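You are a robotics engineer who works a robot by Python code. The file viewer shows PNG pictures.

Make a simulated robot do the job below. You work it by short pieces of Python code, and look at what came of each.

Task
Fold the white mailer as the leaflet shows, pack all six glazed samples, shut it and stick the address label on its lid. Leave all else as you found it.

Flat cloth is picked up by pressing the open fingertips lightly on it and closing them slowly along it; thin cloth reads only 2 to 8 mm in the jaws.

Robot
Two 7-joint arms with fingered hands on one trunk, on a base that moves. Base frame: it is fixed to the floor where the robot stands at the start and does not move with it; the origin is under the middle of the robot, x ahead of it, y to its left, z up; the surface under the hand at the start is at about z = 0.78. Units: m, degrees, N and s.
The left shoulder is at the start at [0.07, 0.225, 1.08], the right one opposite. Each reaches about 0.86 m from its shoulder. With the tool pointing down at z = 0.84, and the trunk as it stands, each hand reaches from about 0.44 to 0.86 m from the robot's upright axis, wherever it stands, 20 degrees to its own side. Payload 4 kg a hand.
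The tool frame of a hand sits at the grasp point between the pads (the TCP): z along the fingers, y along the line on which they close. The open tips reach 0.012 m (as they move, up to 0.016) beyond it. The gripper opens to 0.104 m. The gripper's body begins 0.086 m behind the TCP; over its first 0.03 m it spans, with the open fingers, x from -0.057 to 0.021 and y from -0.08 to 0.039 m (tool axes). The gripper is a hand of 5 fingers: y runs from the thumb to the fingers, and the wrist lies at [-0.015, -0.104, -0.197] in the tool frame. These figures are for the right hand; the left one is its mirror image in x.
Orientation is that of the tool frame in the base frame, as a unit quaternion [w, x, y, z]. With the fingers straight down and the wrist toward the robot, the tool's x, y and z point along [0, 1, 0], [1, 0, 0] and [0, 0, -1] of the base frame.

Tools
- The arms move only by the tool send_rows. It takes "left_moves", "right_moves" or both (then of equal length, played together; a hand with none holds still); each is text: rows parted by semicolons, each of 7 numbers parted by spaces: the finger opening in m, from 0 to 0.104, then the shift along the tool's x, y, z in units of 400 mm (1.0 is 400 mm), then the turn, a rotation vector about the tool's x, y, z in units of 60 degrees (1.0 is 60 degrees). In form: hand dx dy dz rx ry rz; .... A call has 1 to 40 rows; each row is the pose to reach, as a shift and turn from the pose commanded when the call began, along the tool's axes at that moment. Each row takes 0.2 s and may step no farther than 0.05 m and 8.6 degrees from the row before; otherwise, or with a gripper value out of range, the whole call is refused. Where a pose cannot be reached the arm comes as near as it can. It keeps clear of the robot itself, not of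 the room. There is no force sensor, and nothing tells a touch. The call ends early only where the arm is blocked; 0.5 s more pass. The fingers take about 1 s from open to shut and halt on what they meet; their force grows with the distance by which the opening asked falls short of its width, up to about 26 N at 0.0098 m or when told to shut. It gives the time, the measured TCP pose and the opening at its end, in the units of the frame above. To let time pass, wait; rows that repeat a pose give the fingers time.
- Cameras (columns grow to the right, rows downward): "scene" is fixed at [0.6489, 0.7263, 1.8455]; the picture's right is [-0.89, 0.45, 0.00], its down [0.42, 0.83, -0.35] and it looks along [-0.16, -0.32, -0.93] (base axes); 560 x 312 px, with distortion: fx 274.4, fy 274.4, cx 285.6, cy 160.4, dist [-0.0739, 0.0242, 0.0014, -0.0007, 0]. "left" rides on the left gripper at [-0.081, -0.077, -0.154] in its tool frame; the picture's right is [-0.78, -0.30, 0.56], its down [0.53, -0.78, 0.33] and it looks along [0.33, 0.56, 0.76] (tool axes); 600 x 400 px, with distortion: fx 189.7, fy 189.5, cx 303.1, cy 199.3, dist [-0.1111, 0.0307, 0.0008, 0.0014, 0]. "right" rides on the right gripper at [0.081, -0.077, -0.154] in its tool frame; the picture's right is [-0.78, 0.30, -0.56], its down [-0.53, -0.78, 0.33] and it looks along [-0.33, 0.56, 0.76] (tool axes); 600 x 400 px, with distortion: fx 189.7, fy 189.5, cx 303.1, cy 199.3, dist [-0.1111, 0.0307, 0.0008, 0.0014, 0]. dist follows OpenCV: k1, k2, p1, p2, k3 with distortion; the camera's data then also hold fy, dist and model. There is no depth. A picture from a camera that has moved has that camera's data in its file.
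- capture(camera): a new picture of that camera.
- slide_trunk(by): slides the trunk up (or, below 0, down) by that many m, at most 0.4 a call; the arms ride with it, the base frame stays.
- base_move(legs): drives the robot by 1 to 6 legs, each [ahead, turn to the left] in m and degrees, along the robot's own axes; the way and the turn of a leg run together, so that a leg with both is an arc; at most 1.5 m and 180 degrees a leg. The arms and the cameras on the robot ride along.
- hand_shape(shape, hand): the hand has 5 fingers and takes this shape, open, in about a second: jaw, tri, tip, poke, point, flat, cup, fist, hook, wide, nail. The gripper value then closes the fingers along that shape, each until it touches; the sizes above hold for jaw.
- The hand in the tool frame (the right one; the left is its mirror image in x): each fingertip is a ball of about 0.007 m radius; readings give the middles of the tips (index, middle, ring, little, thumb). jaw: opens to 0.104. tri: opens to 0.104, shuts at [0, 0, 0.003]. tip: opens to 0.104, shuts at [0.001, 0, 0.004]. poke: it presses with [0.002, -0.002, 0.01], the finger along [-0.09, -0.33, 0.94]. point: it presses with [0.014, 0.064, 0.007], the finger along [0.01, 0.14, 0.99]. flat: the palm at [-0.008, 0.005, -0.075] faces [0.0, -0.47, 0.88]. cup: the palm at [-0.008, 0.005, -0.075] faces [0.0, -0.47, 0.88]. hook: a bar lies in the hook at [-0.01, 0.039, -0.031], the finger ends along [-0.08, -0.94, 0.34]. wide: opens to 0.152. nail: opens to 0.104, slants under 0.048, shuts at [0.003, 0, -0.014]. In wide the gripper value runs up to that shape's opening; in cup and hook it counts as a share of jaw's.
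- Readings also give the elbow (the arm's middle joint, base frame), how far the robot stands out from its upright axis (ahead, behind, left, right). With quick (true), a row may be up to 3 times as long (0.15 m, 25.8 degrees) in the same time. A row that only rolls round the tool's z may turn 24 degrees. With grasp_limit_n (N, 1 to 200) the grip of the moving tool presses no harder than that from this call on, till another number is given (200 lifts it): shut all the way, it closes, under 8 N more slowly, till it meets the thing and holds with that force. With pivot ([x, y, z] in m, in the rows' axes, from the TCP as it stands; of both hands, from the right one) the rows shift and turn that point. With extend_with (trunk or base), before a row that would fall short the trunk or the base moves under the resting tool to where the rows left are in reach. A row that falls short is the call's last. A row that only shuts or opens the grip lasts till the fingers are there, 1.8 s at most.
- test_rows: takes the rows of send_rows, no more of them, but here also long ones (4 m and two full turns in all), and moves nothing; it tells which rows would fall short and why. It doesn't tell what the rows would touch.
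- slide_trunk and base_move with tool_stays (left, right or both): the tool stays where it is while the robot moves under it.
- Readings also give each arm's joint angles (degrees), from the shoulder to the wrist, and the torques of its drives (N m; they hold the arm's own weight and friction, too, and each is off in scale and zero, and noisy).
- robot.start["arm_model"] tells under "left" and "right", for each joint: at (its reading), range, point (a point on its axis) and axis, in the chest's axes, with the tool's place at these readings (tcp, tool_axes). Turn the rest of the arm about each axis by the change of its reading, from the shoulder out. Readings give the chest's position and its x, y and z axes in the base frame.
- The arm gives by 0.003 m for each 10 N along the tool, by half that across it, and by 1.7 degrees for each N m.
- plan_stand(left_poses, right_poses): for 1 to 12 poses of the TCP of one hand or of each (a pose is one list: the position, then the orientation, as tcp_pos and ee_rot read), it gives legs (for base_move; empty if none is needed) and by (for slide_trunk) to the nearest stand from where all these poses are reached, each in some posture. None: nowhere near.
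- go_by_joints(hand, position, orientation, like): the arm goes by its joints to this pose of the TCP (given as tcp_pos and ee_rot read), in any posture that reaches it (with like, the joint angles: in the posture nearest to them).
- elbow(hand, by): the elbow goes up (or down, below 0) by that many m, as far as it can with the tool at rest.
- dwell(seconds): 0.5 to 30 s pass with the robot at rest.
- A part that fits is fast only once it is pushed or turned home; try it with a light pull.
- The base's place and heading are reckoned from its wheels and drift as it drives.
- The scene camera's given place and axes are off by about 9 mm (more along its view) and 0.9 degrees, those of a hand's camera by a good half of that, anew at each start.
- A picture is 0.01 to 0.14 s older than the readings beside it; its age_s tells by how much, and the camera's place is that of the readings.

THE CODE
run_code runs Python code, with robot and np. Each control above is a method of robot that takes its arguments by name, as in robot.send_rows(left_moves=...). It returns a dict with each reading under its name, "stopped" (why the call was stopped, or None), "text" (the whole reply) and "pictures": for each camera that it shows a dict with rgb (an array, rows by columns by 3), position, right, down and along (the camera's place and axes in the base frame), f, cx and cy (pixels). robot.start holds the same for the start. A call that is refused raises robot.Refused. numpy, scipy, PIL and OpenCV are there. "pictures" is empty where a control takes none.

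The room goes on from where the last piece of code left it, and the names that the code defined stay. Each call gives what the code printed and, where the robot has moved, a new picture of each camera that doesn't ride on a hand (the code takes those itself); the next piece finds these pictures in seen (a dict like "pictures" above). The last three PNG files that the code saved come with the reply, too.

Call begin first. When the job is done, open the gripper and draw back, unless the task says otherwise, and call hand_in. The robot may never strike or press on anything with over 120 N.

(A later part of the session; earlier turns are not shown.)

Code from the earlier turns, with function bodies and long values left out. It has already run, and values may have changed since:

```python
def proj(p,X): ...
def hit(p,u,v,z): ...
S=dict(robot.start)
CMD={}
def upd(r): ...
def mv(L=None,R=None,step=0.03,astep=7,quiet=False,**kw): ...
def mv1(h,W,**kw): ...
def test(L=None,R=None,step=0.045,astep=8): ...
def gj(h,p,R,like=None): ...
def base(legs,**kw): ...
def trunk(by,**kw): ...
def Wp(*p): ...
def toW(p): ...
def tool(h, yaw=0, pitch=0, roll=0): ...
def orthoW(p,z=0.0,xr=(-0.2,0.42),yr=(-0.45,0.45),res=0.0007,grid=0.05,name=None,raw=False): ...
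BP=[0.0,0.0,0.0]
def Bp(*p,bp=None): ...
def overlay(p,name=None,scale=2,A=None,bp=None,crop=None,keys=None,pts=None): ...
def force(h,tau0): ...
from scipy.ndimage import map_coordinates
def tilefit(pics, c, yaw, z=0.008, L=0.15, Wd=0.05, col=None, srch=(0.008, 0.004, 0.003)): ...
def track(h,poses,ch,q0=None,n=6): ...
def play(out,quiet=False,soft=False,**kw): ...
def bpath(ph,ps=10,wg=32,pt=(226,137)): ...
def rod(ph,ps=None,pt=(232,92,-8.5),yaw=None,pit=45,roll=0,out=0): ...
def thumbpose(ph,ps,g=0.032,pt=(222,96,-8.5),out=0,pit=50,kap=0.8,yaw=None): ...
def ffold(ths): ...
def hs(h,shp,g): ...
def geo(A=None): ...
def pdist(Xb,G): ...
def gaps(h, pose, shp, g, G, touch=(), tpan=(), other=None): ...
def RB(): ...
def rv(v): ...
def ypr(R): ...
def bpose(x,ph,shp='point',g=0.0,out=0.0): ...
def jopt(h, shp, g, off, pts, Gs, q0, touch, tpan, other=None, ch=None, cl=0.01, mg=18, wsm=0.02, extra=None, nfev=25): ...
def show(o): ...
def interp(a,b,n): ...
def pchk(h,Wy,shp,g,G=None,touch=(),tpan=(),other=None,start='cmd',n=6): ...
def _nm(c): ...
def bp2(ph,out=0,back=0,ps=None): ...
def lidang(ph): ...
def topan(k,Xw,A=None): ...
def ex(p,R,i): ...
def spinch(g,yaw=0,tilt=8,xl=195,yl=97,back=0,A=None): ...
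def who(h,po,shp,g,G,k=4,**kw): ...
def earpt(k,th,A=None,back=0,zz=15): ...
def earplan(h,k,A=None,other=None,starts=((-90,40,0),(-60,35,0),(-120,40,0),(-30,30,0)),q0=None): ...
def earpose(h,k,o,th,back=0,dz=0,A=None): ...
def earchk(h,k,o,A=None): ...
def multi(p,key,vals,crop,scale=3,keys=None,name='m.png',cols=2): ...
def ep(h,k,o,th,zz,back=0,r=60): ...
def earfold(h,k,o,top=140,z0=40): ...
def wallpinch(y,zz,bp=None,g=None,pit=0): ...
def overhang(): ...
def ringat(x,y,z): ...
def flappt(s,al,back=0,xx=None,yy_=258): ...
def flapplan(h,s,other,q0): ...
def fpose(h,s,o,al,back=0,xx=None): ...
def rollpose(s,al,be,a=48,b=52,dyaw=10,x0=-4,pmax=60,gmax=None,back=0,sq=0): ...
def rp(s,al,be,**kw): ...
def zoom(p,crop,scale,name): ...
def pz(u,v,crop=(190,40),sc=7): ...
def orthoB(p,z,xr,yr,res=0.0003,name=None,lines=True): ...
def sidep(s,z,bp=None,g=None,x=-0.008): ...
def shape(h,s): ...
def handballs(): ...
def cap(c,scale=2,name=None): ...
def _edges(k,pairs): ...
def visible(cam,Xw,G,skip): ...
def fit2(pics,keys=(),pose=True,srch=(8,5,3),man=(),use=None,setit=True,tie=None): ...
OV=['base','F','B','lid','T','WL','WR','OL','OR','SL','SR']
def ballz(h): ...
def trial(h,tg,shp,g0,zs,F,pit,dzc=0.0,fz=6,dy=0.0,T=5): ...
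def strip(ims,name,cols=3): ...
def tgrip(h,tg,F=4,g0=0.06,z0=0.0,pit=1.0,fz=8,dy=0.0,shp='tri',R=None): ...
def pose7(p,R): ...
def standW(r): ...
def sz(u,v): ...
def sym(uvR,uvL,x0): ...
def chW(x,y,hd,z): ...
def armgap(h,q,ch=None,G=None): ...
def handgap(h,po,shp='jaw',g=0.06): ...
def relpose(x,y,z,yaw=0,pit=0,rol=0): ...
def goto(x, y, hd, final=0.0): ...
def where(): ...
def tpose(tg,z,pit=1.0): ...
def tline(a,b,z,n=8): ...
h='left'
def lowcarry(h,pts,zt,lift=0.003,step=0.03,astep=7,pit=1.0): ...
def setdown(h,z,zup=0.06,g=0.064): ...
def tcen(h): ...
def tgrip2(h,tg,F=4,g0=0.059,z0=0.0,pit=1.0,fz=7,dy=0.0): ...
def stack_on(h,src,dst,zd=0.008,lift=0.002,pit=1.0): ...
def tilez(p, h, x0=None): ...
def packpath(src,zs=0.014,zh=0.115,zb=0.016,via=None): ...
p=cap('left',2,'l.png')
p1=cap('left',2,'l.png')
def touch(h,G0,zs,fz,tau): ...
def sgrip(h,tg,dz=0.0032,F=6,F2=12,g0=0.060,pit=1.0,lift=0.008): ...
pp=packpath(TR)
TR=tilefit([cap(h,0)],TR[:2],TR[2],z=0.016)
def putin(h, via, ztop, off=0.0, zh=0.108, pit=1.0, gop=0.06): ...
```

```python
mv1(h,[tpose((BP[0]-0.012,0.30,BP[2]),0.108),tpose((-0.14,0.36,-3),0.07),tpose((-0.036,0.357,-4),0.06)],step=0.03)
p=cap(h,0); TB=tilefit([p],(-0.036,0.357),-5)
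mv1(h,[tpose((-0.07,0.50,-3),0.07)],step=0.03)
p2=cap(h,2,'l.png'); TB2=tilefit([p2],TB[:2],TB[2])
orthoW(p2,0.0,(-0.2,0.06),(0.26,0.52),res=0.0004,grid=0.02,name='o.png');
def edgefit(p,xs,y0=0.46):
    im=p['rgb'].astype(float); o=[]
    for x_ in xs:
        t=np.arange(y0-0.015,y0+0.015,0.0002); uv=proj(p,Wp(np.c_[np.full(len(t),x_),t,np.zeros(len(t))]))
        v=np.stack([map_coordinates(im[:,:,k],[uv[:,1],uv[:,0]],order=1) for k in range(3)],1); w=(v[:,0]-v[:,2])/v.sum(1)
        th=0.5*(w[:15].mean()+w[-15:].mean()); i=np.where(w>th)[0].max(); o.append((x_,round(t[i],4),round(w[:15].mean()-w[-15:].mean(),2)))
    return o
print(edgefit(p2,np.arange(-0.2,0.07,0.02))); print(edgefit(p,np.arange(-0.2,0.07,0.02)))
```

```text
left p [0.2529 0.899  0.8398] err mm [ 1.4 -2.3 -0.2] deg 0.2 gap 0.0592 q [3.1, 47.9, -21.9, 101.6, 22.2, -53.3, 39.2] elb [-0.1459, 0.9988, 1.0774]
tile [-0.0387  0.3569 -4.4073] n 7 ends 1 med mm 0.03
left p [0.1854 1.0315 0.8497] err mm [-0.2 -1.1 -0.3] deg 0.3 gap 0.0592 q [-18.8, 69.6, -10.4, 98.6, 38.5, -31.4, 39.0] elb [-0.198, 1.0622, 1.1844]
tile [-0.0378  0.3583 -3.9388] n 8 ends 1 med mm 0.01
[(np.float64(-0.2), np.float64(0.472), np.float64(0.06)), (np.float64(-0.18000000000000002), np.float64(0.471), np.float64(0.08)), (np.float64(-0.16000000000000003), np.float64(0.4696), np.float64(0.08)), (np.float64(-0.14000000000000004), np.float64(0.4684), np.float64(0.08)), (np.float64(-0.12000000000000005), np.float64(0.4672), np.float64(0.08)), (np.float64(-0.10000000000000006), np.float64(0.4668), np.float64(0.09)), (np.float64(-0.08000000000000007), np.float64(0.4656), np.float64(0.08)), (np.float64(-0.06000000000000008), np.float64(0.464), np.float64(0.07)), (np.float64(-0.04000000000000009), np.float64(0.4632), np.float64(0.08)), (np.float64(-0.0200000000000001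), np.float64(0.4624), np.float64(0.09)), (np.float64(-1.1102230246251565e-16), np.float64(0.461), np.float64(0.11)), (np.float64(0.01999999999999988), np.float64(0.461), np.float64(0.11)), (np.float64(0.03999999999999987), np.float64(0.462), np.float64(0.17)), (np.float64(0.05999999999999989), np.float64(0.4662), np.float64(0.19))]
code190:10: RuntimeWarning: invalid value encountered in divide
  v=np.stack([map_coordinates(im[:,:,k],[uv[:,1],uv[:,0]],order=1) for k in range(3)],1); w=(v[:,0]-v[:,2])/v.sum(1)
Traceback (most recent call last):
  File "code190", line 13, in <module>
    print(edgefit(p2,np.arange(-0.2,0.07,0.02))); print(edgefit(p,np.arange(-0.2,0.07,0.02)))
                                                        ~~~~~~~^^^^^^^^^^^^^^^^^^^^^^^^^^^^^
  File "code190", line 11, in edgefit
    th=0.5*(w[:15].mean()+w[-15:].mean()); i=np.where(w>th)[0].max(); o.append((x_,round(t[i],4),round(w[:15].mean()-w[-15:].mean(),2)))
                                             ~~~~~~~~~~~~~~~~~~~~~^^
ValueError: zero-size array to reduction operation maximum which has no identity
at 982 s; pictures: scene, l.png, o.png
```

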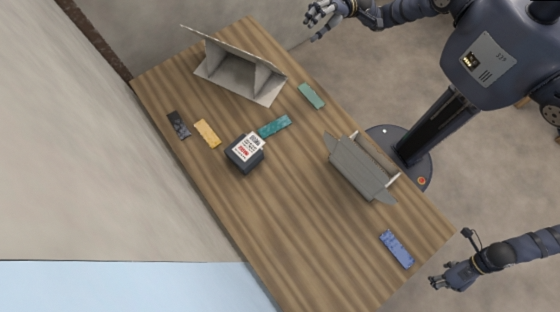

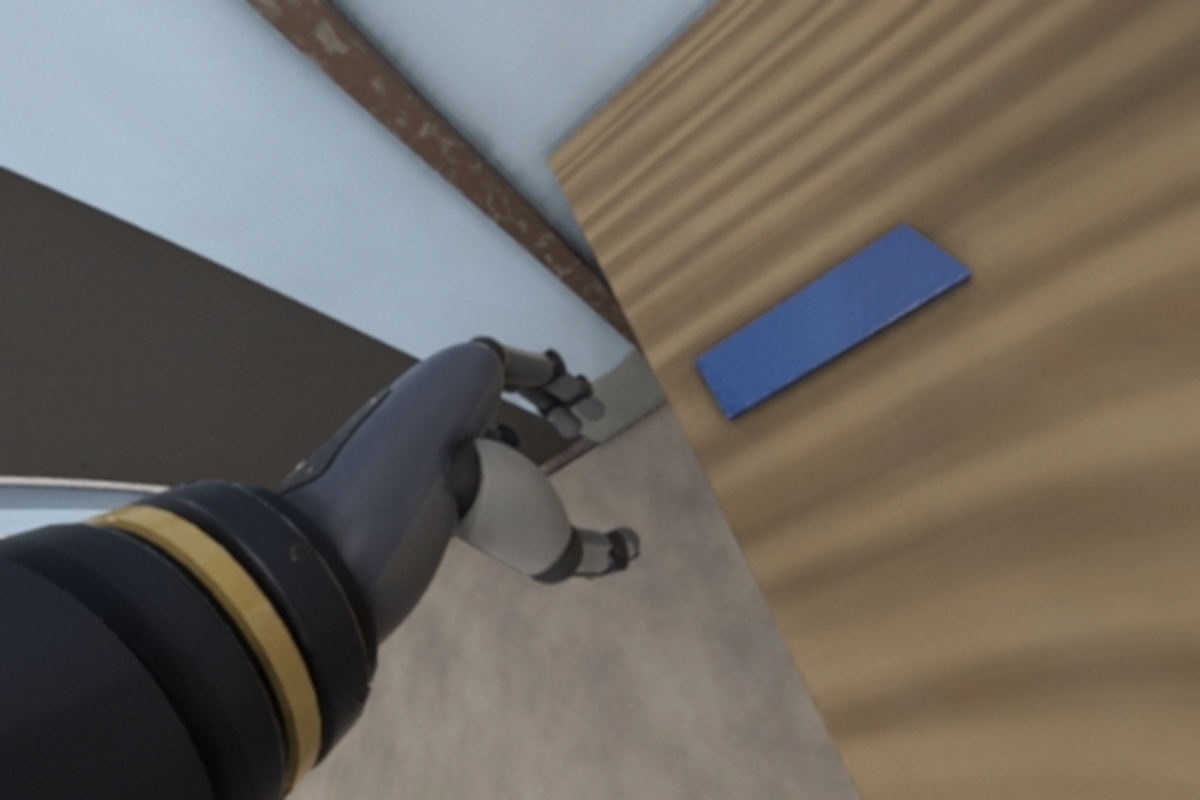

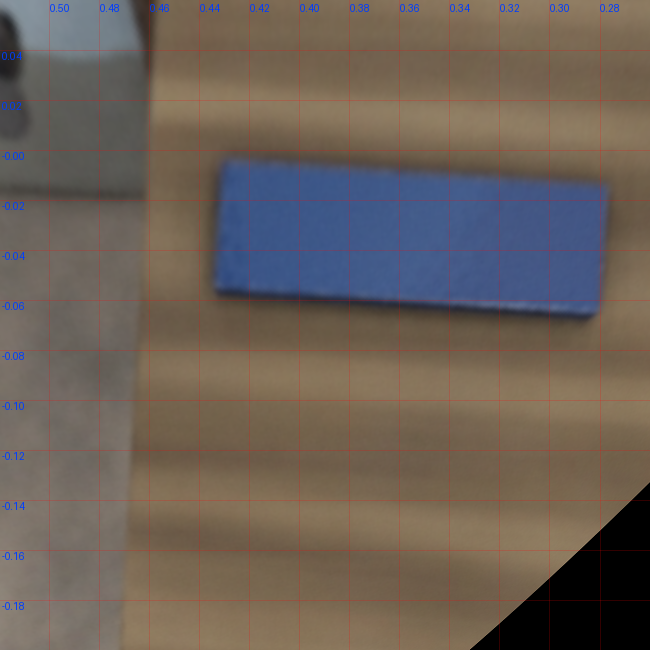

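```python
TB=np.array([-0.0372,0.357,-4.0]); yed=lambda x:0.4612-0.053*x
mv1(h,[tpose(TB,0.05)],step=0.03,quiet=True)
G0,zt,tau=tgrip2(h,TB)
if 0.04<S[h+'_finger_gap']<0.047:
    ok=lowcarry(h,[(-0.07,0.40,-3),(-0.08,yed(-0.085)-0.014,-3)],zt,lift=0.0,step=0.015)
    p0=toW(CMD[h][0]); mv1(h,[(Wp(p0[0],p0[1],zt-0.002),)],quiet=True); mv1(h,[(None,None,0.066)],quiet=True,grasp_limit_n=200); mv1(h,[(Wp(p0[0],p0[1],0.05),)],step=0.01,quiet=True)
    mv1(h,[tpose((-0.085,0.55,-3),0.06)],step=0.03,quiet=True)
    p2=cap(h,2,'l.png'); orthoW(p2,0.008,(-0.18,0.0),(0.34,0.56),res=0.0003,grid=0.02,name='o.png')
```

```text
z 0.009 F [-0.5  0.5  7.6] gap 0.0607 balls [7.9 8.6 8.3]
  closed 0.0426 balls [9.3 8.3 8.9] F [-2.6  1.2  8.2] [[-0.0094, 0.0243, 0.0033], [0.0092, 0.0245, 0.0043], [0.0245, -0.006, -0.062], [0.0361, -0.0068, -0.0672], [-0.0003, -0.0376, 0.0027]]
lifted gap 0.0425 [9.5 8.6 8.5]
carried gap 0.0432 [8.7 7.6 7.7] t None
at 997 s; pictures: scene, l.png, o.png
```

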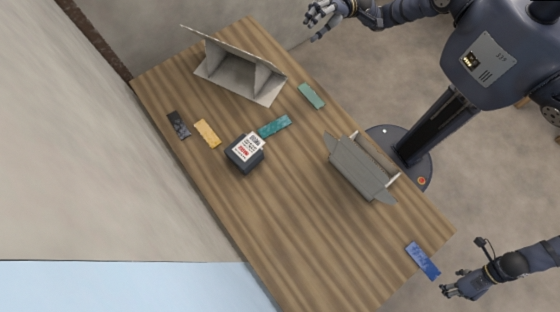

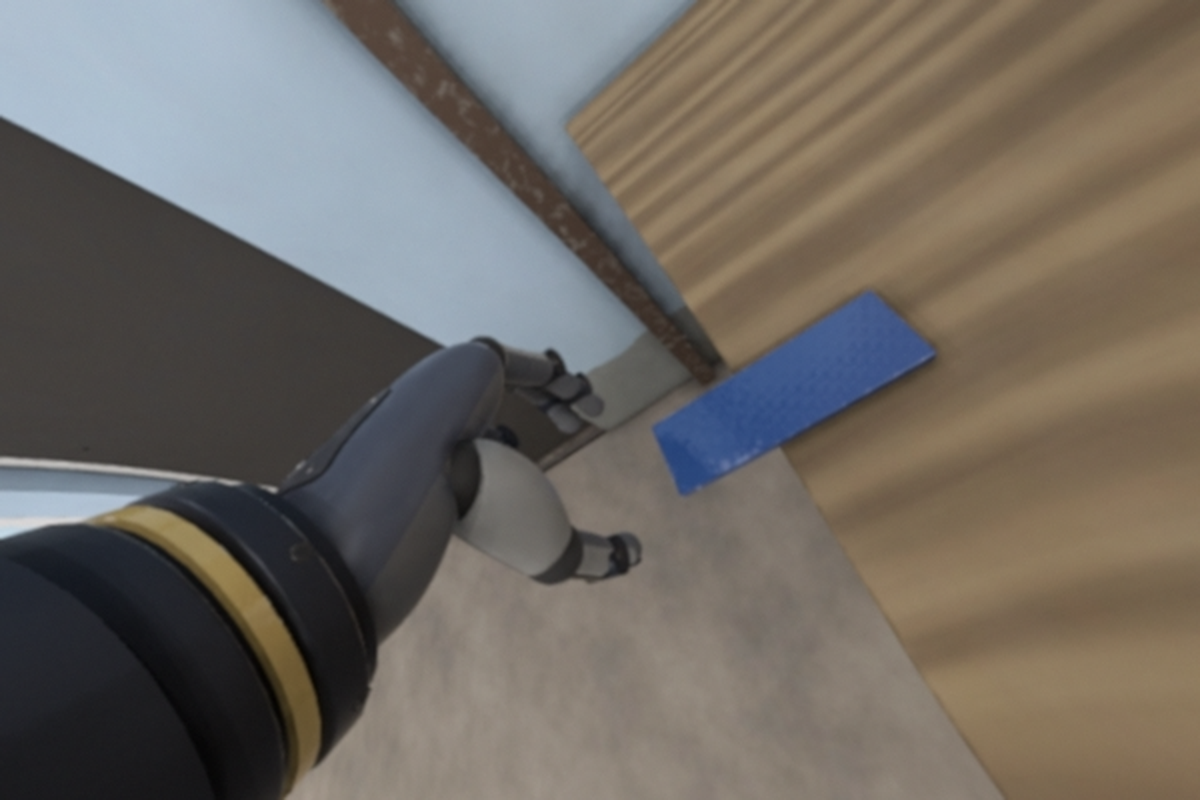

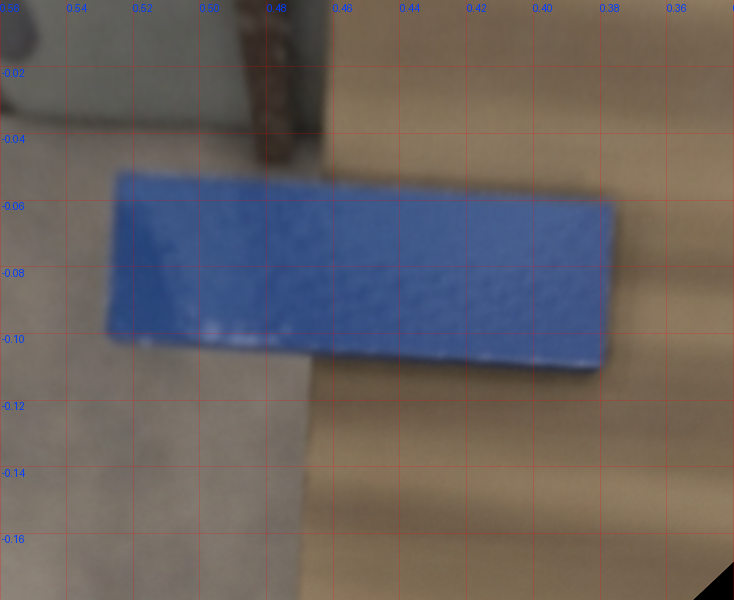

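```python
TB=np.array([-0.081,0.452,-3.3]); off=0.031
tg=np.array([TB[0]-off*np.sin(np.radians(TB[2])),TB[1]+off*np.cos(np.radians(TB[2])),TB[2]])
def egrip(h,tg,zb=3.6,F=7,F2=16,g0=0.066,pit=1.0):
    Rg=tool(None,tg[2],pit); G0=lambda z:Wp(tg[0],tg[1],z)
    mv1(h,[(G0(0.04),Rg,g0)],step=0.02,quiet=True,grasp_limit_n=200); mv1(h,[(G0(0.02),)],step=0.005,quiet=True); tau=np.array(S[h+'_joint torques']); I0=zoom(cap(h,0),(200,130,440,310),2.5,None)
    z=0.009
    for k in range(4):
        mv1(h,[(G0(z),)],quiet=True,step=0.003); e=zb-ballz(h)[[0,1,4]].mean(); f=force(h,tau); print(round(z,4),ballz(h)[[0,1,4]],f.round(1))
        if abs(e)<0.6 or f[2]>3: break
        z+=e/1000
    mv1(h,[(None,None,0.0),(None,None,0.0)],grasp_limit_n=F,quiet=True); upd(robot.dwell(seconds=0.5)); mv1(h,[(None,None,0.0)],grasp_limit_n=F2,quiet=True)
    print('closed',S[h+'_finger_gap'],ballz(h)[[0,1,4]],np.array(S[h+'_fingertips'])[[0,1,4]].tolist(),force(h,tau).round(1))
    return z,[I0,zoom(cap(h,0),(200,130,440,310),2.5,None)]
z,ims=egrip(h,tg)
strip(ims,'st.png');
```

```text
0.009 [3.7 4.  4.1] [-1.6 -0.2  2.7]
closed 0.0438 [4.  3.8 3.6] [[-0.0078, 0.029, 0.0041], [0.0089, 0.0294, 0.0043], [0.0002, -0.0321, 0.0035]] [-0.3  0.3 -0.3]
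at 1004 s; pictures: scene, st.png
```

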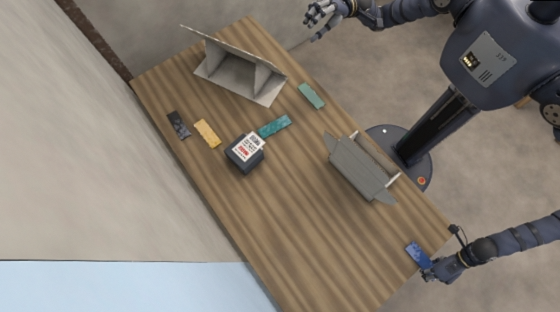

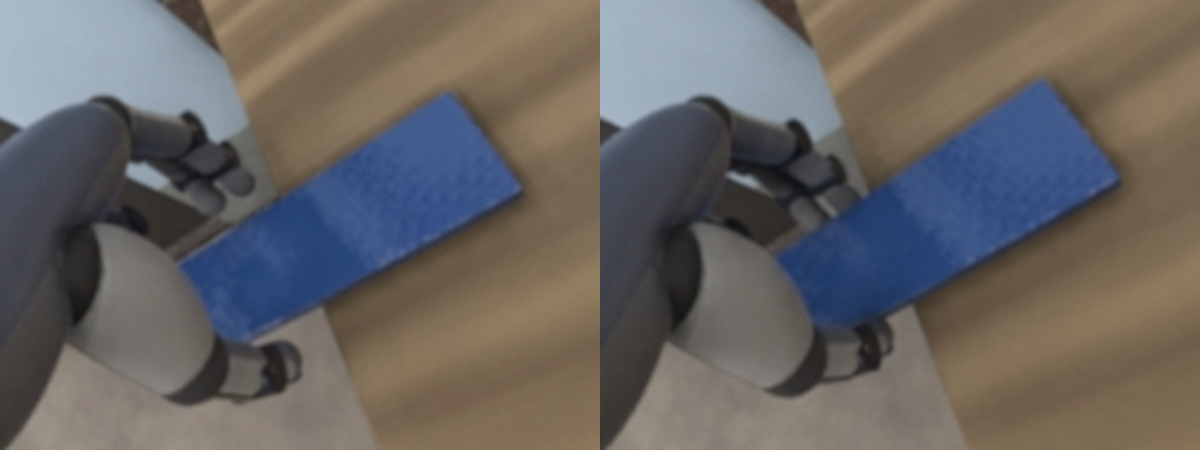

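```python
mv1(h,[tpose(tg,z+0.008)],step=0.003,quiet=True); ims=[ims[1],zoom(cap(h,0),(200,130,440,310),2.5,None)]; print(S[h+'_finger_gap'])
if S[h+'_finger_gap']>0.04:
    mv1(h,[tpose((-0.09,0.43,-3),z+0.010),tpose((-0.16,0.36,-1),z+0.018)],step=0.015,quiet=True); ims.append(zoom(cap(h,0),(200,130,440,310),2.5,None)); print(S[h+'_finger_gap'],ballz(h)[[0,1,4]])
    upd(robot.dwell(seconds=4)); ims.append(zoom(cap(h,0),(200,130,440,310),2.5,None)); print(S[h+'_finger_gap'],ballz(h)[[0,1,4]])
strip(ims,'st.png');
```

```text
0.0434
0.043 [22.6 22.4 22.1]
0.0424 [22.7 22.2 22.9]
at 1012 s; pictures: scene, st.png
```

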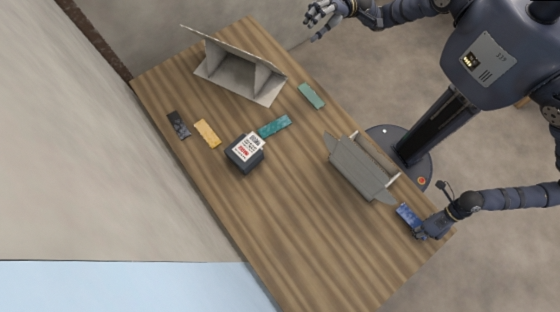

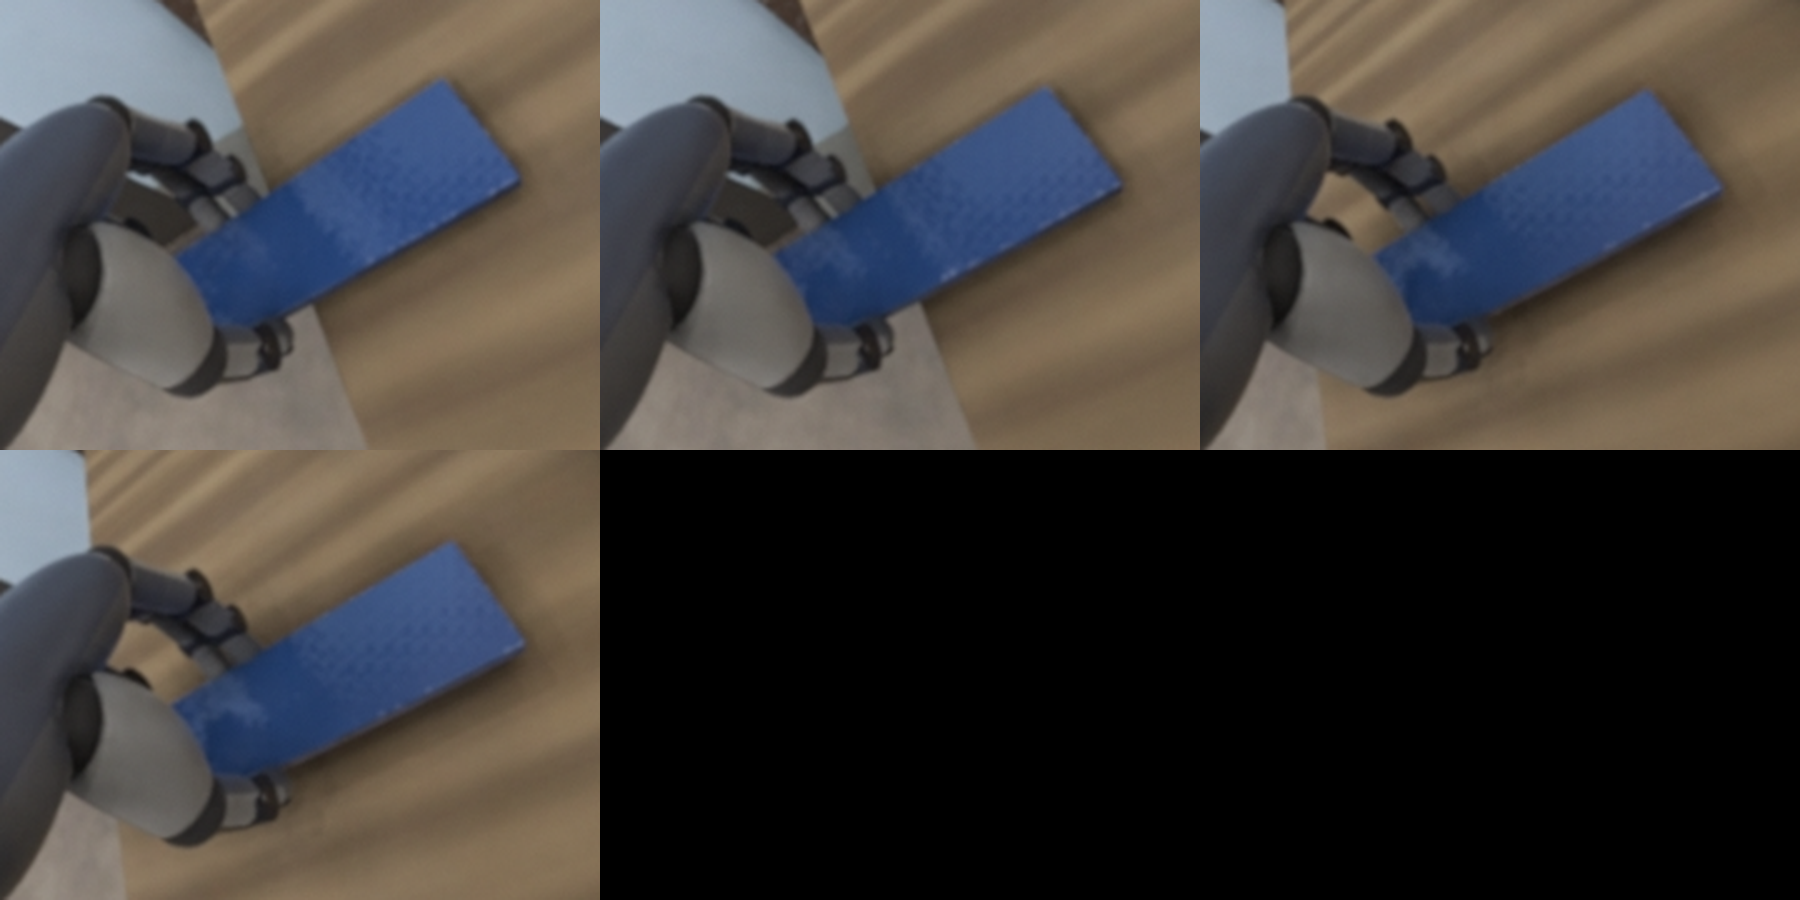

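```python
tau=np.array(S[h+'_joint torques'])
mv1(h,[tpose((-0.175,0.33,BP[2]),0.0115)],step=0.006,quiet=True); print(S[h+'_finger_gap'],ballz(h)[[0,1,4]],force(h,tau).round(1)); ims=[zoom(cap(h,0),(200,130,440,310),2.5,None)]
if S[h+'_finger_gap']>0.041:
    c=toW(Bp(0,off,0)); BC=(c[0],c[1],BP[2]); BH=(c[0]-0.008,c[1],BP[2])
    mv1(h,[tpose((-0.178,0.32,BP[2]),0.115),tpose(BH,0.115),tpose(BC,0.06),tpose(BC,0.034)],step=0.025,quiet=True); print('in box',S[h+'_finger_gap'],ballz(h)[[0,1,4]]); ims.append(zoom(cap(h,0),(200,130,440,310),2.5,None))
    tau=np.array(S[h+'_joint torques'])
    z,b,f=touch(h,lambda z:Wp(BC[0],BC[1],z),(0.024,0.022,0.020,0.018,0.016,0.014),2.5,tau); print('down',z,b,f.round(1),S[h+'_finger_gap']); ims.append(zoom(cap(h,0),(200,130,440,310),2.5,None))
    mv1(h,[(None,None,0.062)],quiet=True,grasp_limit_n=200); mv1(h,[tpose(BC,0.05),tpose(BH,0.108)],step=0.015,quiet=True); cap(h,2,'l.png')
strip(ims,'st.png');
```

```text
0.0427 [8.5 8.1 9.2] [ 1.9  0.6 -0.1]
in box 0.0415 [30.5 30.1 30.4]
down 0.018 [15.6 15.1 15.1] [ 1.2 -0.7  3.3] 0.0417
at 1025 s; pictures: scene, l.png, st.png
```

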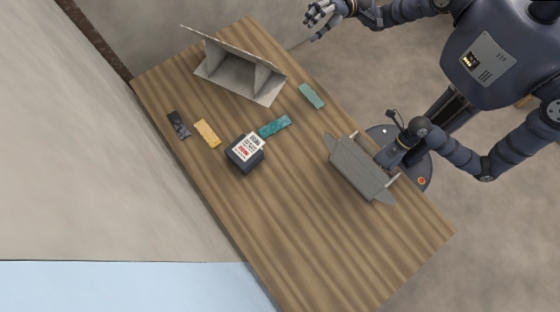

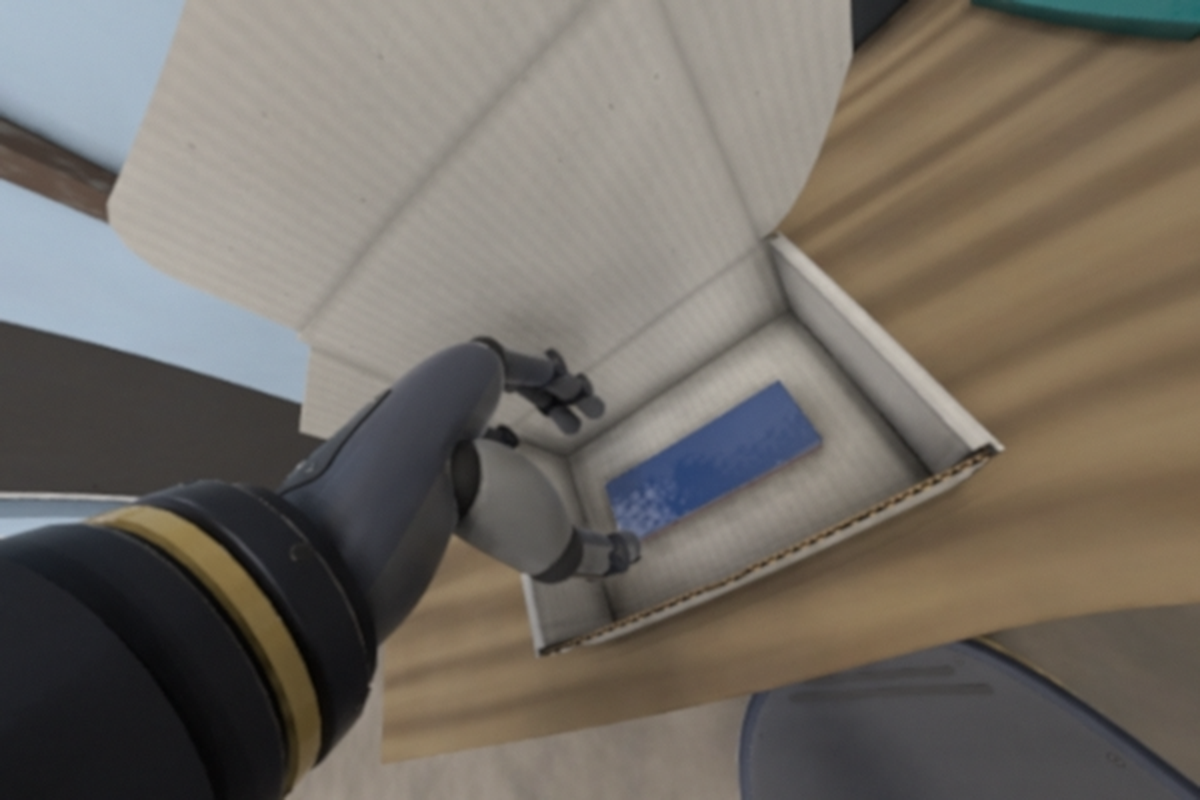

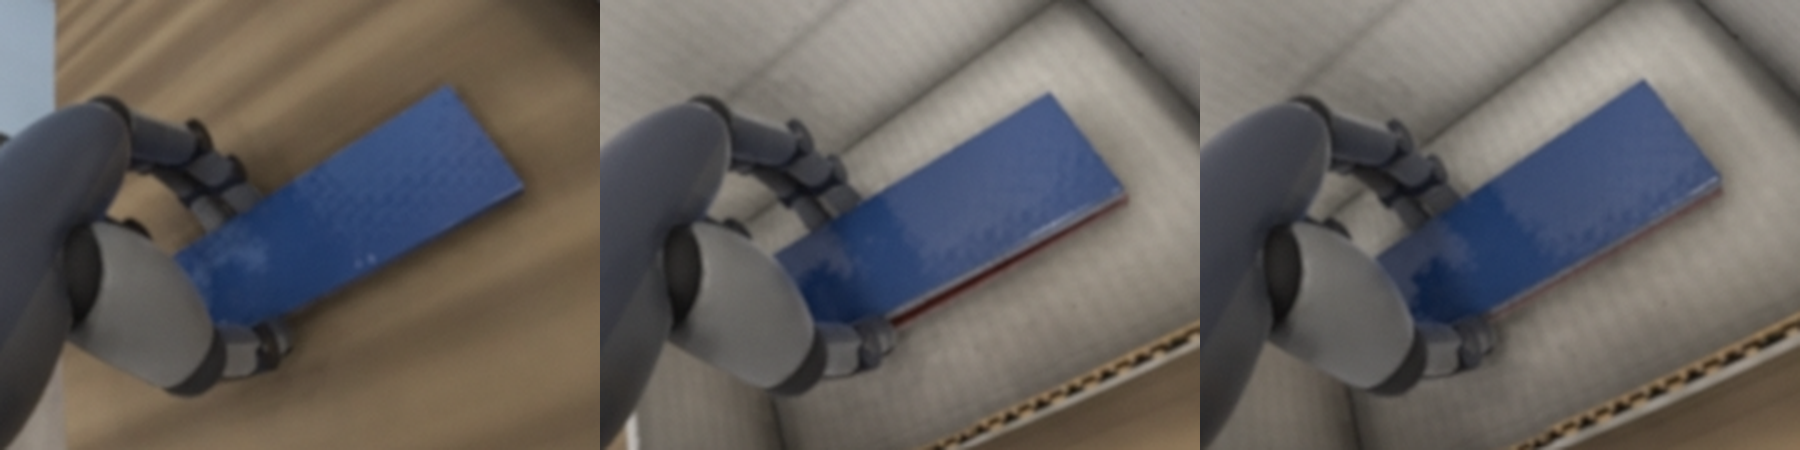

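```python
mv1('left',[tpose((-0.20,0.20,-10),0.16)],step=0.03,quiet=True)
base([[0,11.0]]); where()
shape('left','jaw'); shape('right','jaw')
BP1=np.array([-0.165,0.225,-1.5])
for s,hh in (('L','left'),('R','right')):
    Wy=[sidep(s,0.16),sidep(s,0.055),sidep(s,0.055,BP1),sidep(s,0.16,BP1)]
    b=track(hh,[w[:2] for w in Wy],None); print(s,b[0],b[1].round())
    pchk(hh,[w[:2] for w in Wy[:2]],'jaw',0.035)
```

```text
stopped None base [-0.2357, 0.5305, 13.2] chest [-0.2336, 0.5279, 1.3009]
left p [0.0866 0.7782 0.9401] err mm [0. 0. 0.] deg 0.0 gap 0.063 q [-2.6, 34.4, -32.5, 140.2, 0.1, -89.7, 46.9] elb [-0.2539, 0.9387, 1.0227]
right p [0.354  0.3558 1.2889] err mm [0. 0. 0.] deg 0.0 gap 0.062 q [3.4, 37.9, 15.5, 135.1, 28.3, -30.8, 19.2] elb [-0.036, 0.1318, 1.0469]
stand W [-0.595  0.108] -0.1 chest z 0.521 L [-0.225  0.275  0.16 ] R [-0.061 -0.197  0.509]
left jaw 0.1031 [[-0.0061, 0.0525, 0.0046], [0.011, 0.0596, 0.0042], [0.0265, 0.0505, 0.0019], [0.0439, 0.0463, -0.014], [-0.0001, -0.059, 0.0015]]
right jaw 0.1019 [[0.006, 0.0581, 0.0035], [-0.0108, 0.0587, 0.0041], [-0.0273, 0.0518, 0.002], [-0.0429, 0.0478, -0.0142], [0.0001, -0.0591, 0.0014]]
L (4, np.float64(34.73559644582268)) [[ 39.  38. -56. 109.  75. -67. -37.]
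 [ 31.  34. -60.  96.  72. -57. -49.]
 [ 27.  54. -52.  91.  96. -60. -78.]
 [ 33.  61. -48. 104. 100. -66. -66.]]
gaps ['l0 38', 'ltip 9']
R (4, np.float64(17.949512429202983)) [[  12.   29.  -10.  110. -110.   97.  121.]
 [   7.   25.  -13.   97. -116.   86.  107.]
 [  13.    8.  -30.   94. -134.   80.  122.]
 [  19.    7.  -28.  107. -132.   94.  134.]]
gaps ['l1 26', 'ltip 10']
at 1029 s; pictures: scene
```

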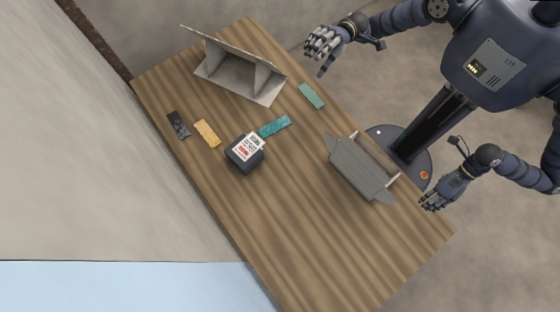

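```python
WR_=[(Wp(-0.20,-0.17,0.36),tool(None,45,25),0.035),(Wp(-0.185,-0.09,0.22),tool(None,85,4)),sidep('R',0.13)]
WL_=[(Wp(-0.205,0.22,0.17),tool(None,-45,2),0.035),(Wp(-0.185,0.17,0.16),tool(None,-85,2)),sidep('L',0.13)]
pchk('right',WR_,'jaw',0.035); pchk('left',WL_,'jaw',0.035)
r=test(L=WL_,R=WR_)
if 'every row' in r['text']:
    mv(L=WL_,R=WR_)
    pl=cap('left',1.5,'l.png'); pr=cap('right',1.5,'r.png'); fit2([pl,pr],keys=())
```

```text
gaps ['mtip 149', 'l1 43', 'l0 37']
gaps ['l1 52', 'l1 43', 'l0 37']
17 rows: every row is in reach
left fingertips at the last pose, as now bent (base frame): [[0.166, 0.621, 0.908], [0.183, 0.62, 0.908], [0.199, 0.624, 0.912], [0.214, 0.631, 0.93], [0.147, 0.733, 0.906]]
right fingertips at the last pose, as now bent (base frame): [[0.191, 0.503, 0.91], [0.208, 0.508, 0.909], [0.225, 0.505, 0.911], [0.242, 0.503, 0.928], [0.223, 0.39, 0.907]]
left p [0.1601 0.6755 0.9109] err mm [ 0.3 -1.3  0.9] deg 0.3 gap 0.0346 q [32.0, 34.1, -51.2, 106.1, 71.0, -68.8, -41.8] elb [-0.101, 0.9682, 1.0715]
right p [0.2125 0.4471 0.9111] err mm [1.  0.6 1.1] deg 0.3 gap 0.0348 q [21.9, 48.4, -36.4, 106.2, 83.9, -71.1, -57.8] elb [0.0374, 0.116, 1.0973]
fit2 [-170.7   41.    -0.3] {} n 258 med px 0.69
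at 1034 s; pictures: scene, l.png, r.png
```

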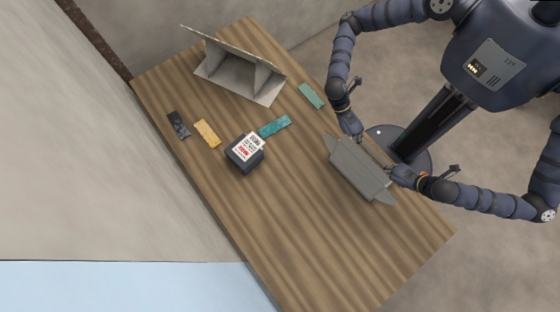

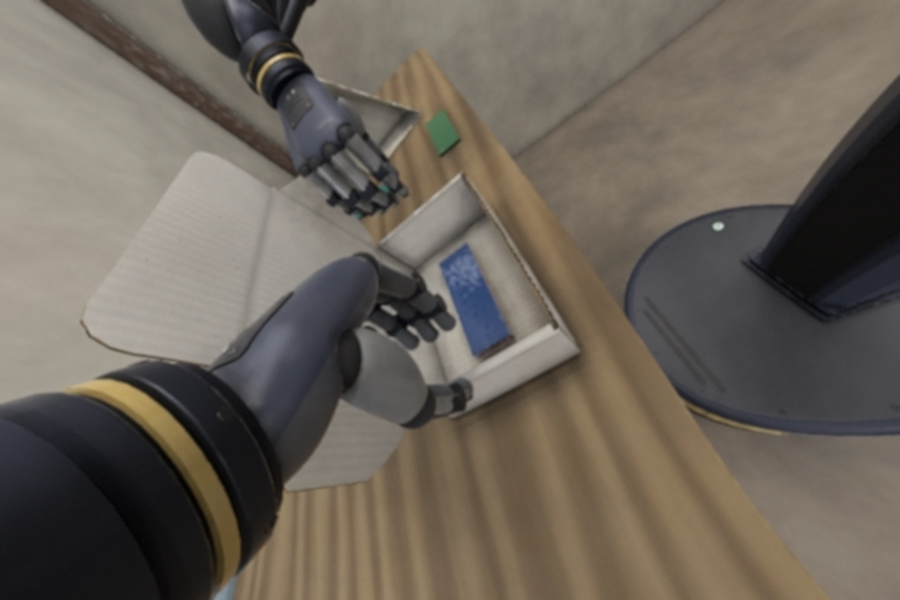

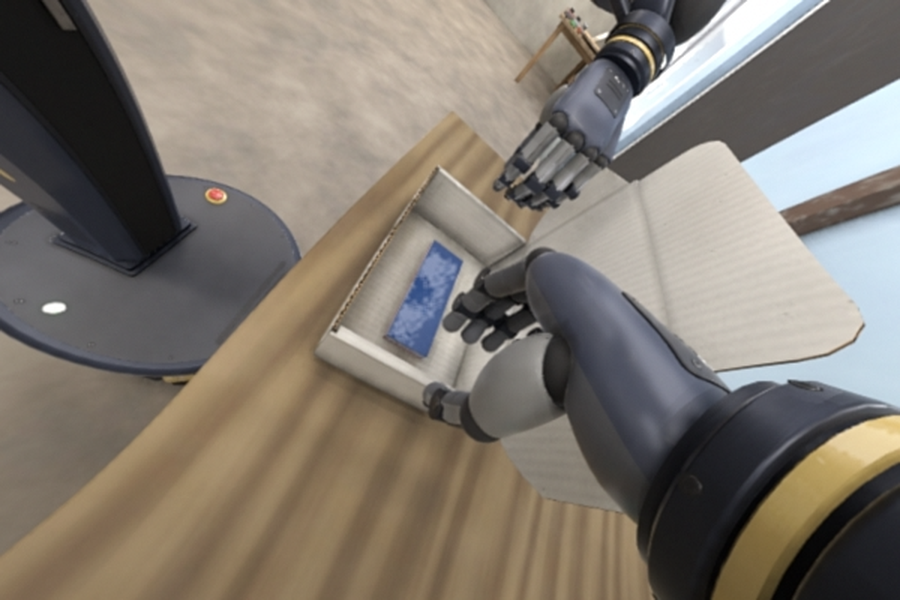

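```python
BP1=np.array([-0.165,0.225,0.0])
mv(L=[sidep('L',0.056)],R=[sidep('R',0.056)],step=0.012,quiet=True)
mv(L=[(None,None,0.0),(None,None,0.0)],R=[(None,None,0.0),(None,None,0.0)],grasp_limit_n=9,quiet=True); print(S['left_finger_gap'],S['right_finger_gap'])
r=test(L=[sidep('L',0.056,BP1)],R=[sidep('R',0.056,BP1)])
if 'every row' in r['text']:
    mv(L=[sidep('L',0.056,BP1)],R=[sidep('R',0.056,BP1)],step=0.012)
    BP[:]=BP1
    mv(L=[(None,None,0.03)],R=[(None,None,0.03)],grasp_limit_n=200,quiet=True)
    mv(L=[sidep('L',0.13)],R=[sidep('R',0.13)],step=0.012,quiet=True)
    pl=cap('left',1.5,'l.png'); pr=cap('right',1.5,'r.png'); fit2([pl,pr],keys=('lid','WL','WR'))
```

```text
0.0059 0.0058
5 rows: every row is in reach
left fingertips at the last pose, as now bent (base frame): [[0.118, 0.845, 0.833], [0.134, 0.848, 0.833], [0.151, 0.852, 0.837], [0.165, 0.856, 0.849], [0.119, 0.866, 0.833]]
right fingertips at the last pose, as now bent (base frame): [[0.166, 0.634, 0.833], [0.182, 0.639, 0.833], [0.199, 0.642, 0.837], [0.214, 0.645, 0.849], [0.177, 0.616, 0.834]]
left p [0.1217 0.8547 0.8386] err mm [ 0.3 -1.5  2.6] deg 0.3 gap 0.0062 q [21.1, 51.3, -42.6, 92.6, 91.0, -63.8, -75.3] elb [-0.1841, 1.0246, 1.1069]
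right p [0.1741 0.6266 0.8369] err mm [-1.4  0.1  0.9] deg 0.3 gap 0.0058 q [26.1, 21.6, -51.1, 93.0, 61.1, -65.6, -47.4] elb [0.0552, 0.2577, 1.0266]
fit2 [-160.9  224.7   -0.3] {'lid': 2.7, 'WL': 10.7, 'WR': 0.8} n 245 med px 0.44
at 1045 s; pictures: scene, l.png, r.png
```

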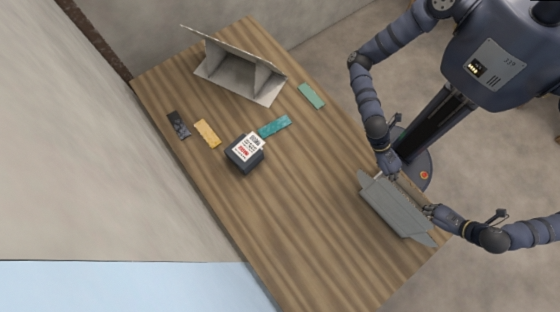

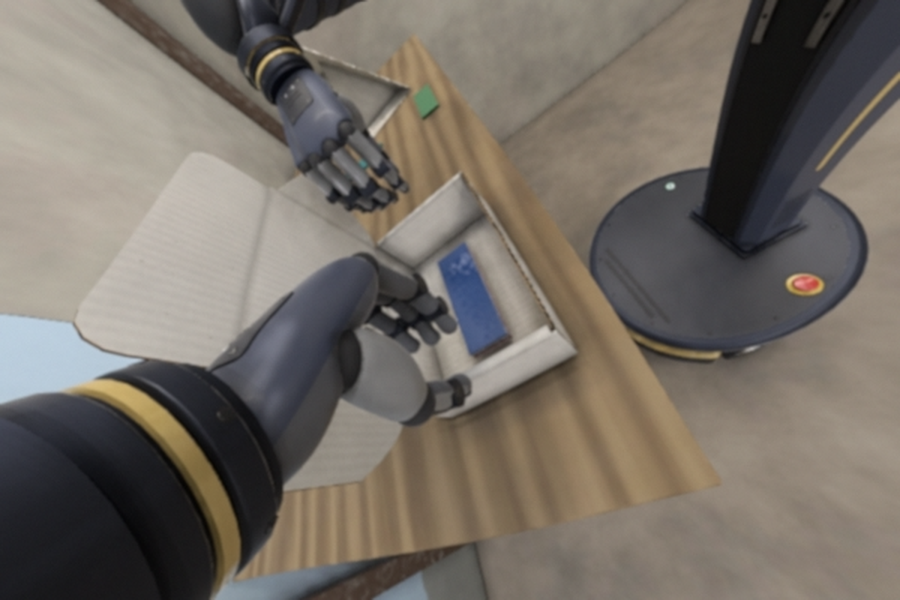

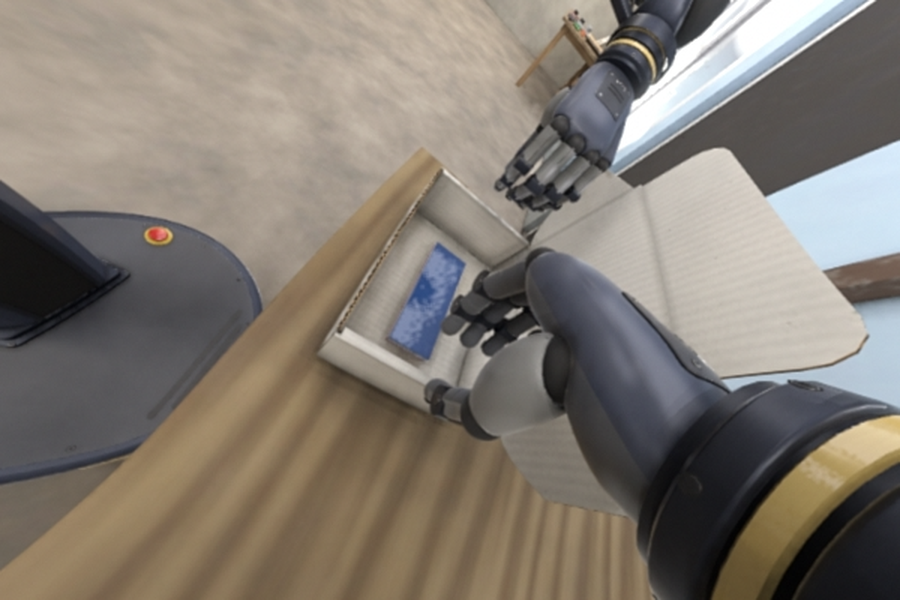

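```python
for u,v in ((520,133),(600,72),(680,10)): print(toW(hit(pl,u/1.5,v/1.5,0.0)))
print('corner',toW(hit(pl,413/1.5,37/1.5,0.78)))
print(goto(-0.35,-0.46,-28,final=0.2))
WL_=[(Wp(-0.23,0.35,0.24),tool(None,-70,5)),(Wp(-0.26,0.38,0.36),tool(None,-30,35)),relpose(0.47,0.26,-0.03,-10,65)]
WR_=[(Wp(-0.23,0.06,0.24),tool(None,70,5)),(Wp(-0.26,-0.08,0.36),tool(None,30,35)),relpose(0.47,-0.26,-0.03,10,65)]
pchk('left',WL_,'jaw',0.03); pchk('right',WR_,'jaw',0.03); r=test(L=WL_,R=WR_)
```

```text
[-0.5682 -1.1356 -0.78  ]
[-1.0878 -1.1198 -0.78  ]
[-1.4988 -1.0948 -0.78  ]
corner [-0.3482 -0.9024  0.    ]
[[0.0, -81.7], [0.4789, 0.0], [0.0, 53.76], [0.2, 0.0]]
gaps ['l0 50', 'l1 105', 'ttip 171']
gaps ['l0 49', 'r1 127', 'itip 262']
15 rows: left hand would fall short: row 8, 9, 10, 11, 12, 13, 14, 15 (row 8: joint 4 at its end (1 is at the shoulder); short by 0.008 m and 3.0 degrees; the last pose is in reach with the trunk moved by 0.1 m; with extend_with the robot looks for a place from which the rows are in reach)
right hand would fall short: row 5, 6, 7, 8, 9, 10, 11, 12, 13, 14, 15 (row 5: joint 4 at its end (1 is at the shoulder); short by 0.008 m and 2.0 degrees; the last pose is in reach with the trunk moved by 0.1 m; with extend_with the robot looks for a place from which the rows are in reach)
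left fingertips at the last pose, as now bent (base frame): [[0.178, 0.882, 1.29], [0.177, 0.899, 1.289], [0.174, 0.916, 1.292], [0.162, 0.93, 1.3], [0.158, 0.887, 1.25]]
right fingertips at the last pose, as now bent (base frame): [[0.293, 0.395, 1.291], [0.299, 0.379, 1.291], [0.304, 0.362, 1.292], [0.299, 0.344, 1.301], [0.277, 0.381, 1.251]]
at 1045 s; pictures: scene
```

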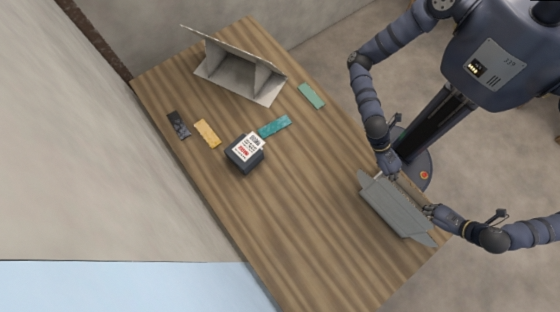

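```python
mv(L=[(Wp(-0.19,0.35,0.15),)],R=[(Wp(-0.19,0.09,0.15),)],quiet=True)
trunk(0.16)
WL_=[(Wp(-0.17,0.37,0.42),tool(None,-55,15)),(Wp(-0.13,0.39,0.54),tool(None,-30,45)),relpose(0.53,0.30,-0.01,-10,70)]
WR_=[(Wp(-0.17,-0.02,0.42),tool(None,55,15)),(Wp(-0.13,-0.14,0.54),tool(None,30,45)),relpose(0.53,-0.30,-0.01,10,70)]
pchk('left',WL_,'jaw',0.03); pchk('right',WR_,'jaw',0.03); r=test(L=WL_,R=WR_)
if 'every row' in r['text']: mv(L=WL_,R=WR_); where()
```

```text
stopped None chest [-0.2325, 0.529, 1.4435]
left p [0.1045 0.8591 1.0727] err mm [0. 0. 0.] deg 0.0 gap 0.029 q [23.0, 61.4, -38.6, 107.2, 96.0, -67.2, -65.3] elb [-0.2056, 1.058, 1.2988]
right p [0.1624 0.6055 1.075 ] err mm [0. 0. 0.] deg 0.0 gap 0.0282 q [29.7, 26.9, -47.6, 109.6, 63.9, -75.5, -35.4] elb [0.0724, 0.2295, 1.1912]
gaps ['ltip 69', 'mtip 162', 'ttip 257']
gaps ['ltip 79', 'itip 216', 'ttip 372']
14 rows: every row is in reach
left fingertips at the last pose, as now bent (base frame): [[0.226, 0.937, 1.453], [0.224, 0.954, 1.452], [0.221, 0.971, 1.455], [0.208, 0.985, 1.462], [0.209, 0.942, 1.411]]
right fingertips at the last pose, as now bent (base frame): [[0.36, 0.369, 1.453], [0.367, 0.353, 1.453], [0.371, 0.336, 1.454], [0.366, 0.318, 1.461], [0.347, 0.357, 1.411]]
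left p [0.2141 0.9404 1.4319] err mm [-0.9 -1.6 -1.3] deg 0.2 gap 0.0291 q [105.5, 91.2, -114.9, 135.9, 138.6, 42.0, -59.2] elb [-0.2764, 1.0878, 1.4385]
right p [0.3519 0.3617 1.4329] err mm [-0.1  3.8 -0.4] deg 0.5 gap 0.0282 q [7.7, 27.7, 17.9, 135.7, 36.8, -38.3, 3.9] elb [-0.0229, 0.1827, 1.1587]
stand W [-0.595  0.108] -0.1 chest z 0.662 L [-0.062  0.405  0.653] R [-0.063 -0.195  0.653]
at 1053 s; pictures: scene
```

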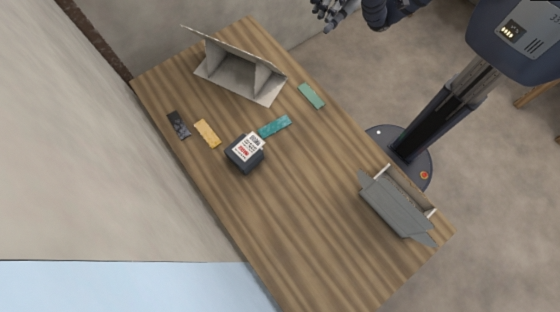

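```python
try:
    gj('left',*relpose(0.53,0.30,-0.01,-10,70),like=[7.7,27.7,17.9,135.7,36.8,-38.3,3.9])
except Exception as e: print(e)
legs=goto(-0.35,-0.46,-28,final=0.2); print(legs)
base(legs[:2]); where()
base(goto(-0.35,-0.46,-28,final=0.2)); where()
cap('left',1.5,'l.png'); cap('right',1.5,'r.png');
```

```text
left p [0.2146 0.9419 1.4315] err mm [-0.3  0.3 -0.6] deg 0.2 gap 0.0291 q [-2.0, 96.1, -11.5, 135.5, 134.7, 46.7, -51.1] elb [-0.2723, 1.0872, 1.4779]
[[0.0, -81.7], [0.4789, 0.0], [0.0, 53.76], [0.2, 0.0]]
stopped None base [-0.0586, 0.0972, -68.1] chest [-0.0587, 0.0998, 1.4462]
left p [ 0.4156 -0.2809  1.433 ] err mm [0. 0. 0.] deg 0.0 gap 0.0291 q [-2.1, 95.9, -11.2, 135.6, 135.0, 46.7, -51.4] elb [0.4905, 0.2206, 1.4742]
right p [-0.1375 -0.5025  1.4338] err mm [0. 0. 0.] deg 0.0 gap 0.0282 q [7.1, 26.8, 18.2, 135.6, 37.5, -37.6, 2.3] elb [-0.3608, -0.1567, 1.1598]
stand W [-0.522 -0.355] -81.4 chest z 0.666 L [-0.147 -0.831  0.653] R [-0.737 -0.92   0.654]
stopped None base [0.1286, 0.024, -17.3] chest [0.1325, 0.0259, 1.4469]
left p [0.7284 0.1535 1.4322] err mm [0. 0. 0.] deg 0.0 gap 0.0291 q [-2.4, 95.6, -10.7, 135.5, 135.2, 46.4, -51.9] elb [0.3836, 0.5316, 1.4726]
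right p [ 0.5505 -0.4134  1.4337] err mm [0. 0. 0.] deg 0.0 gap 0.0282 q [7.1, 26.8, 18.1, 135.5, 37.5, -37.5, 2.4] elb [0.1381, -0.3706, 1.1602]
stand W [-0.357 -0.469] -30.6 chest z 0.667 L [ 0.257 -0.48   0.652] R [-0.046 -0.991  0.654]
at 1071 s; pictures: scene, l.png, r.png
```

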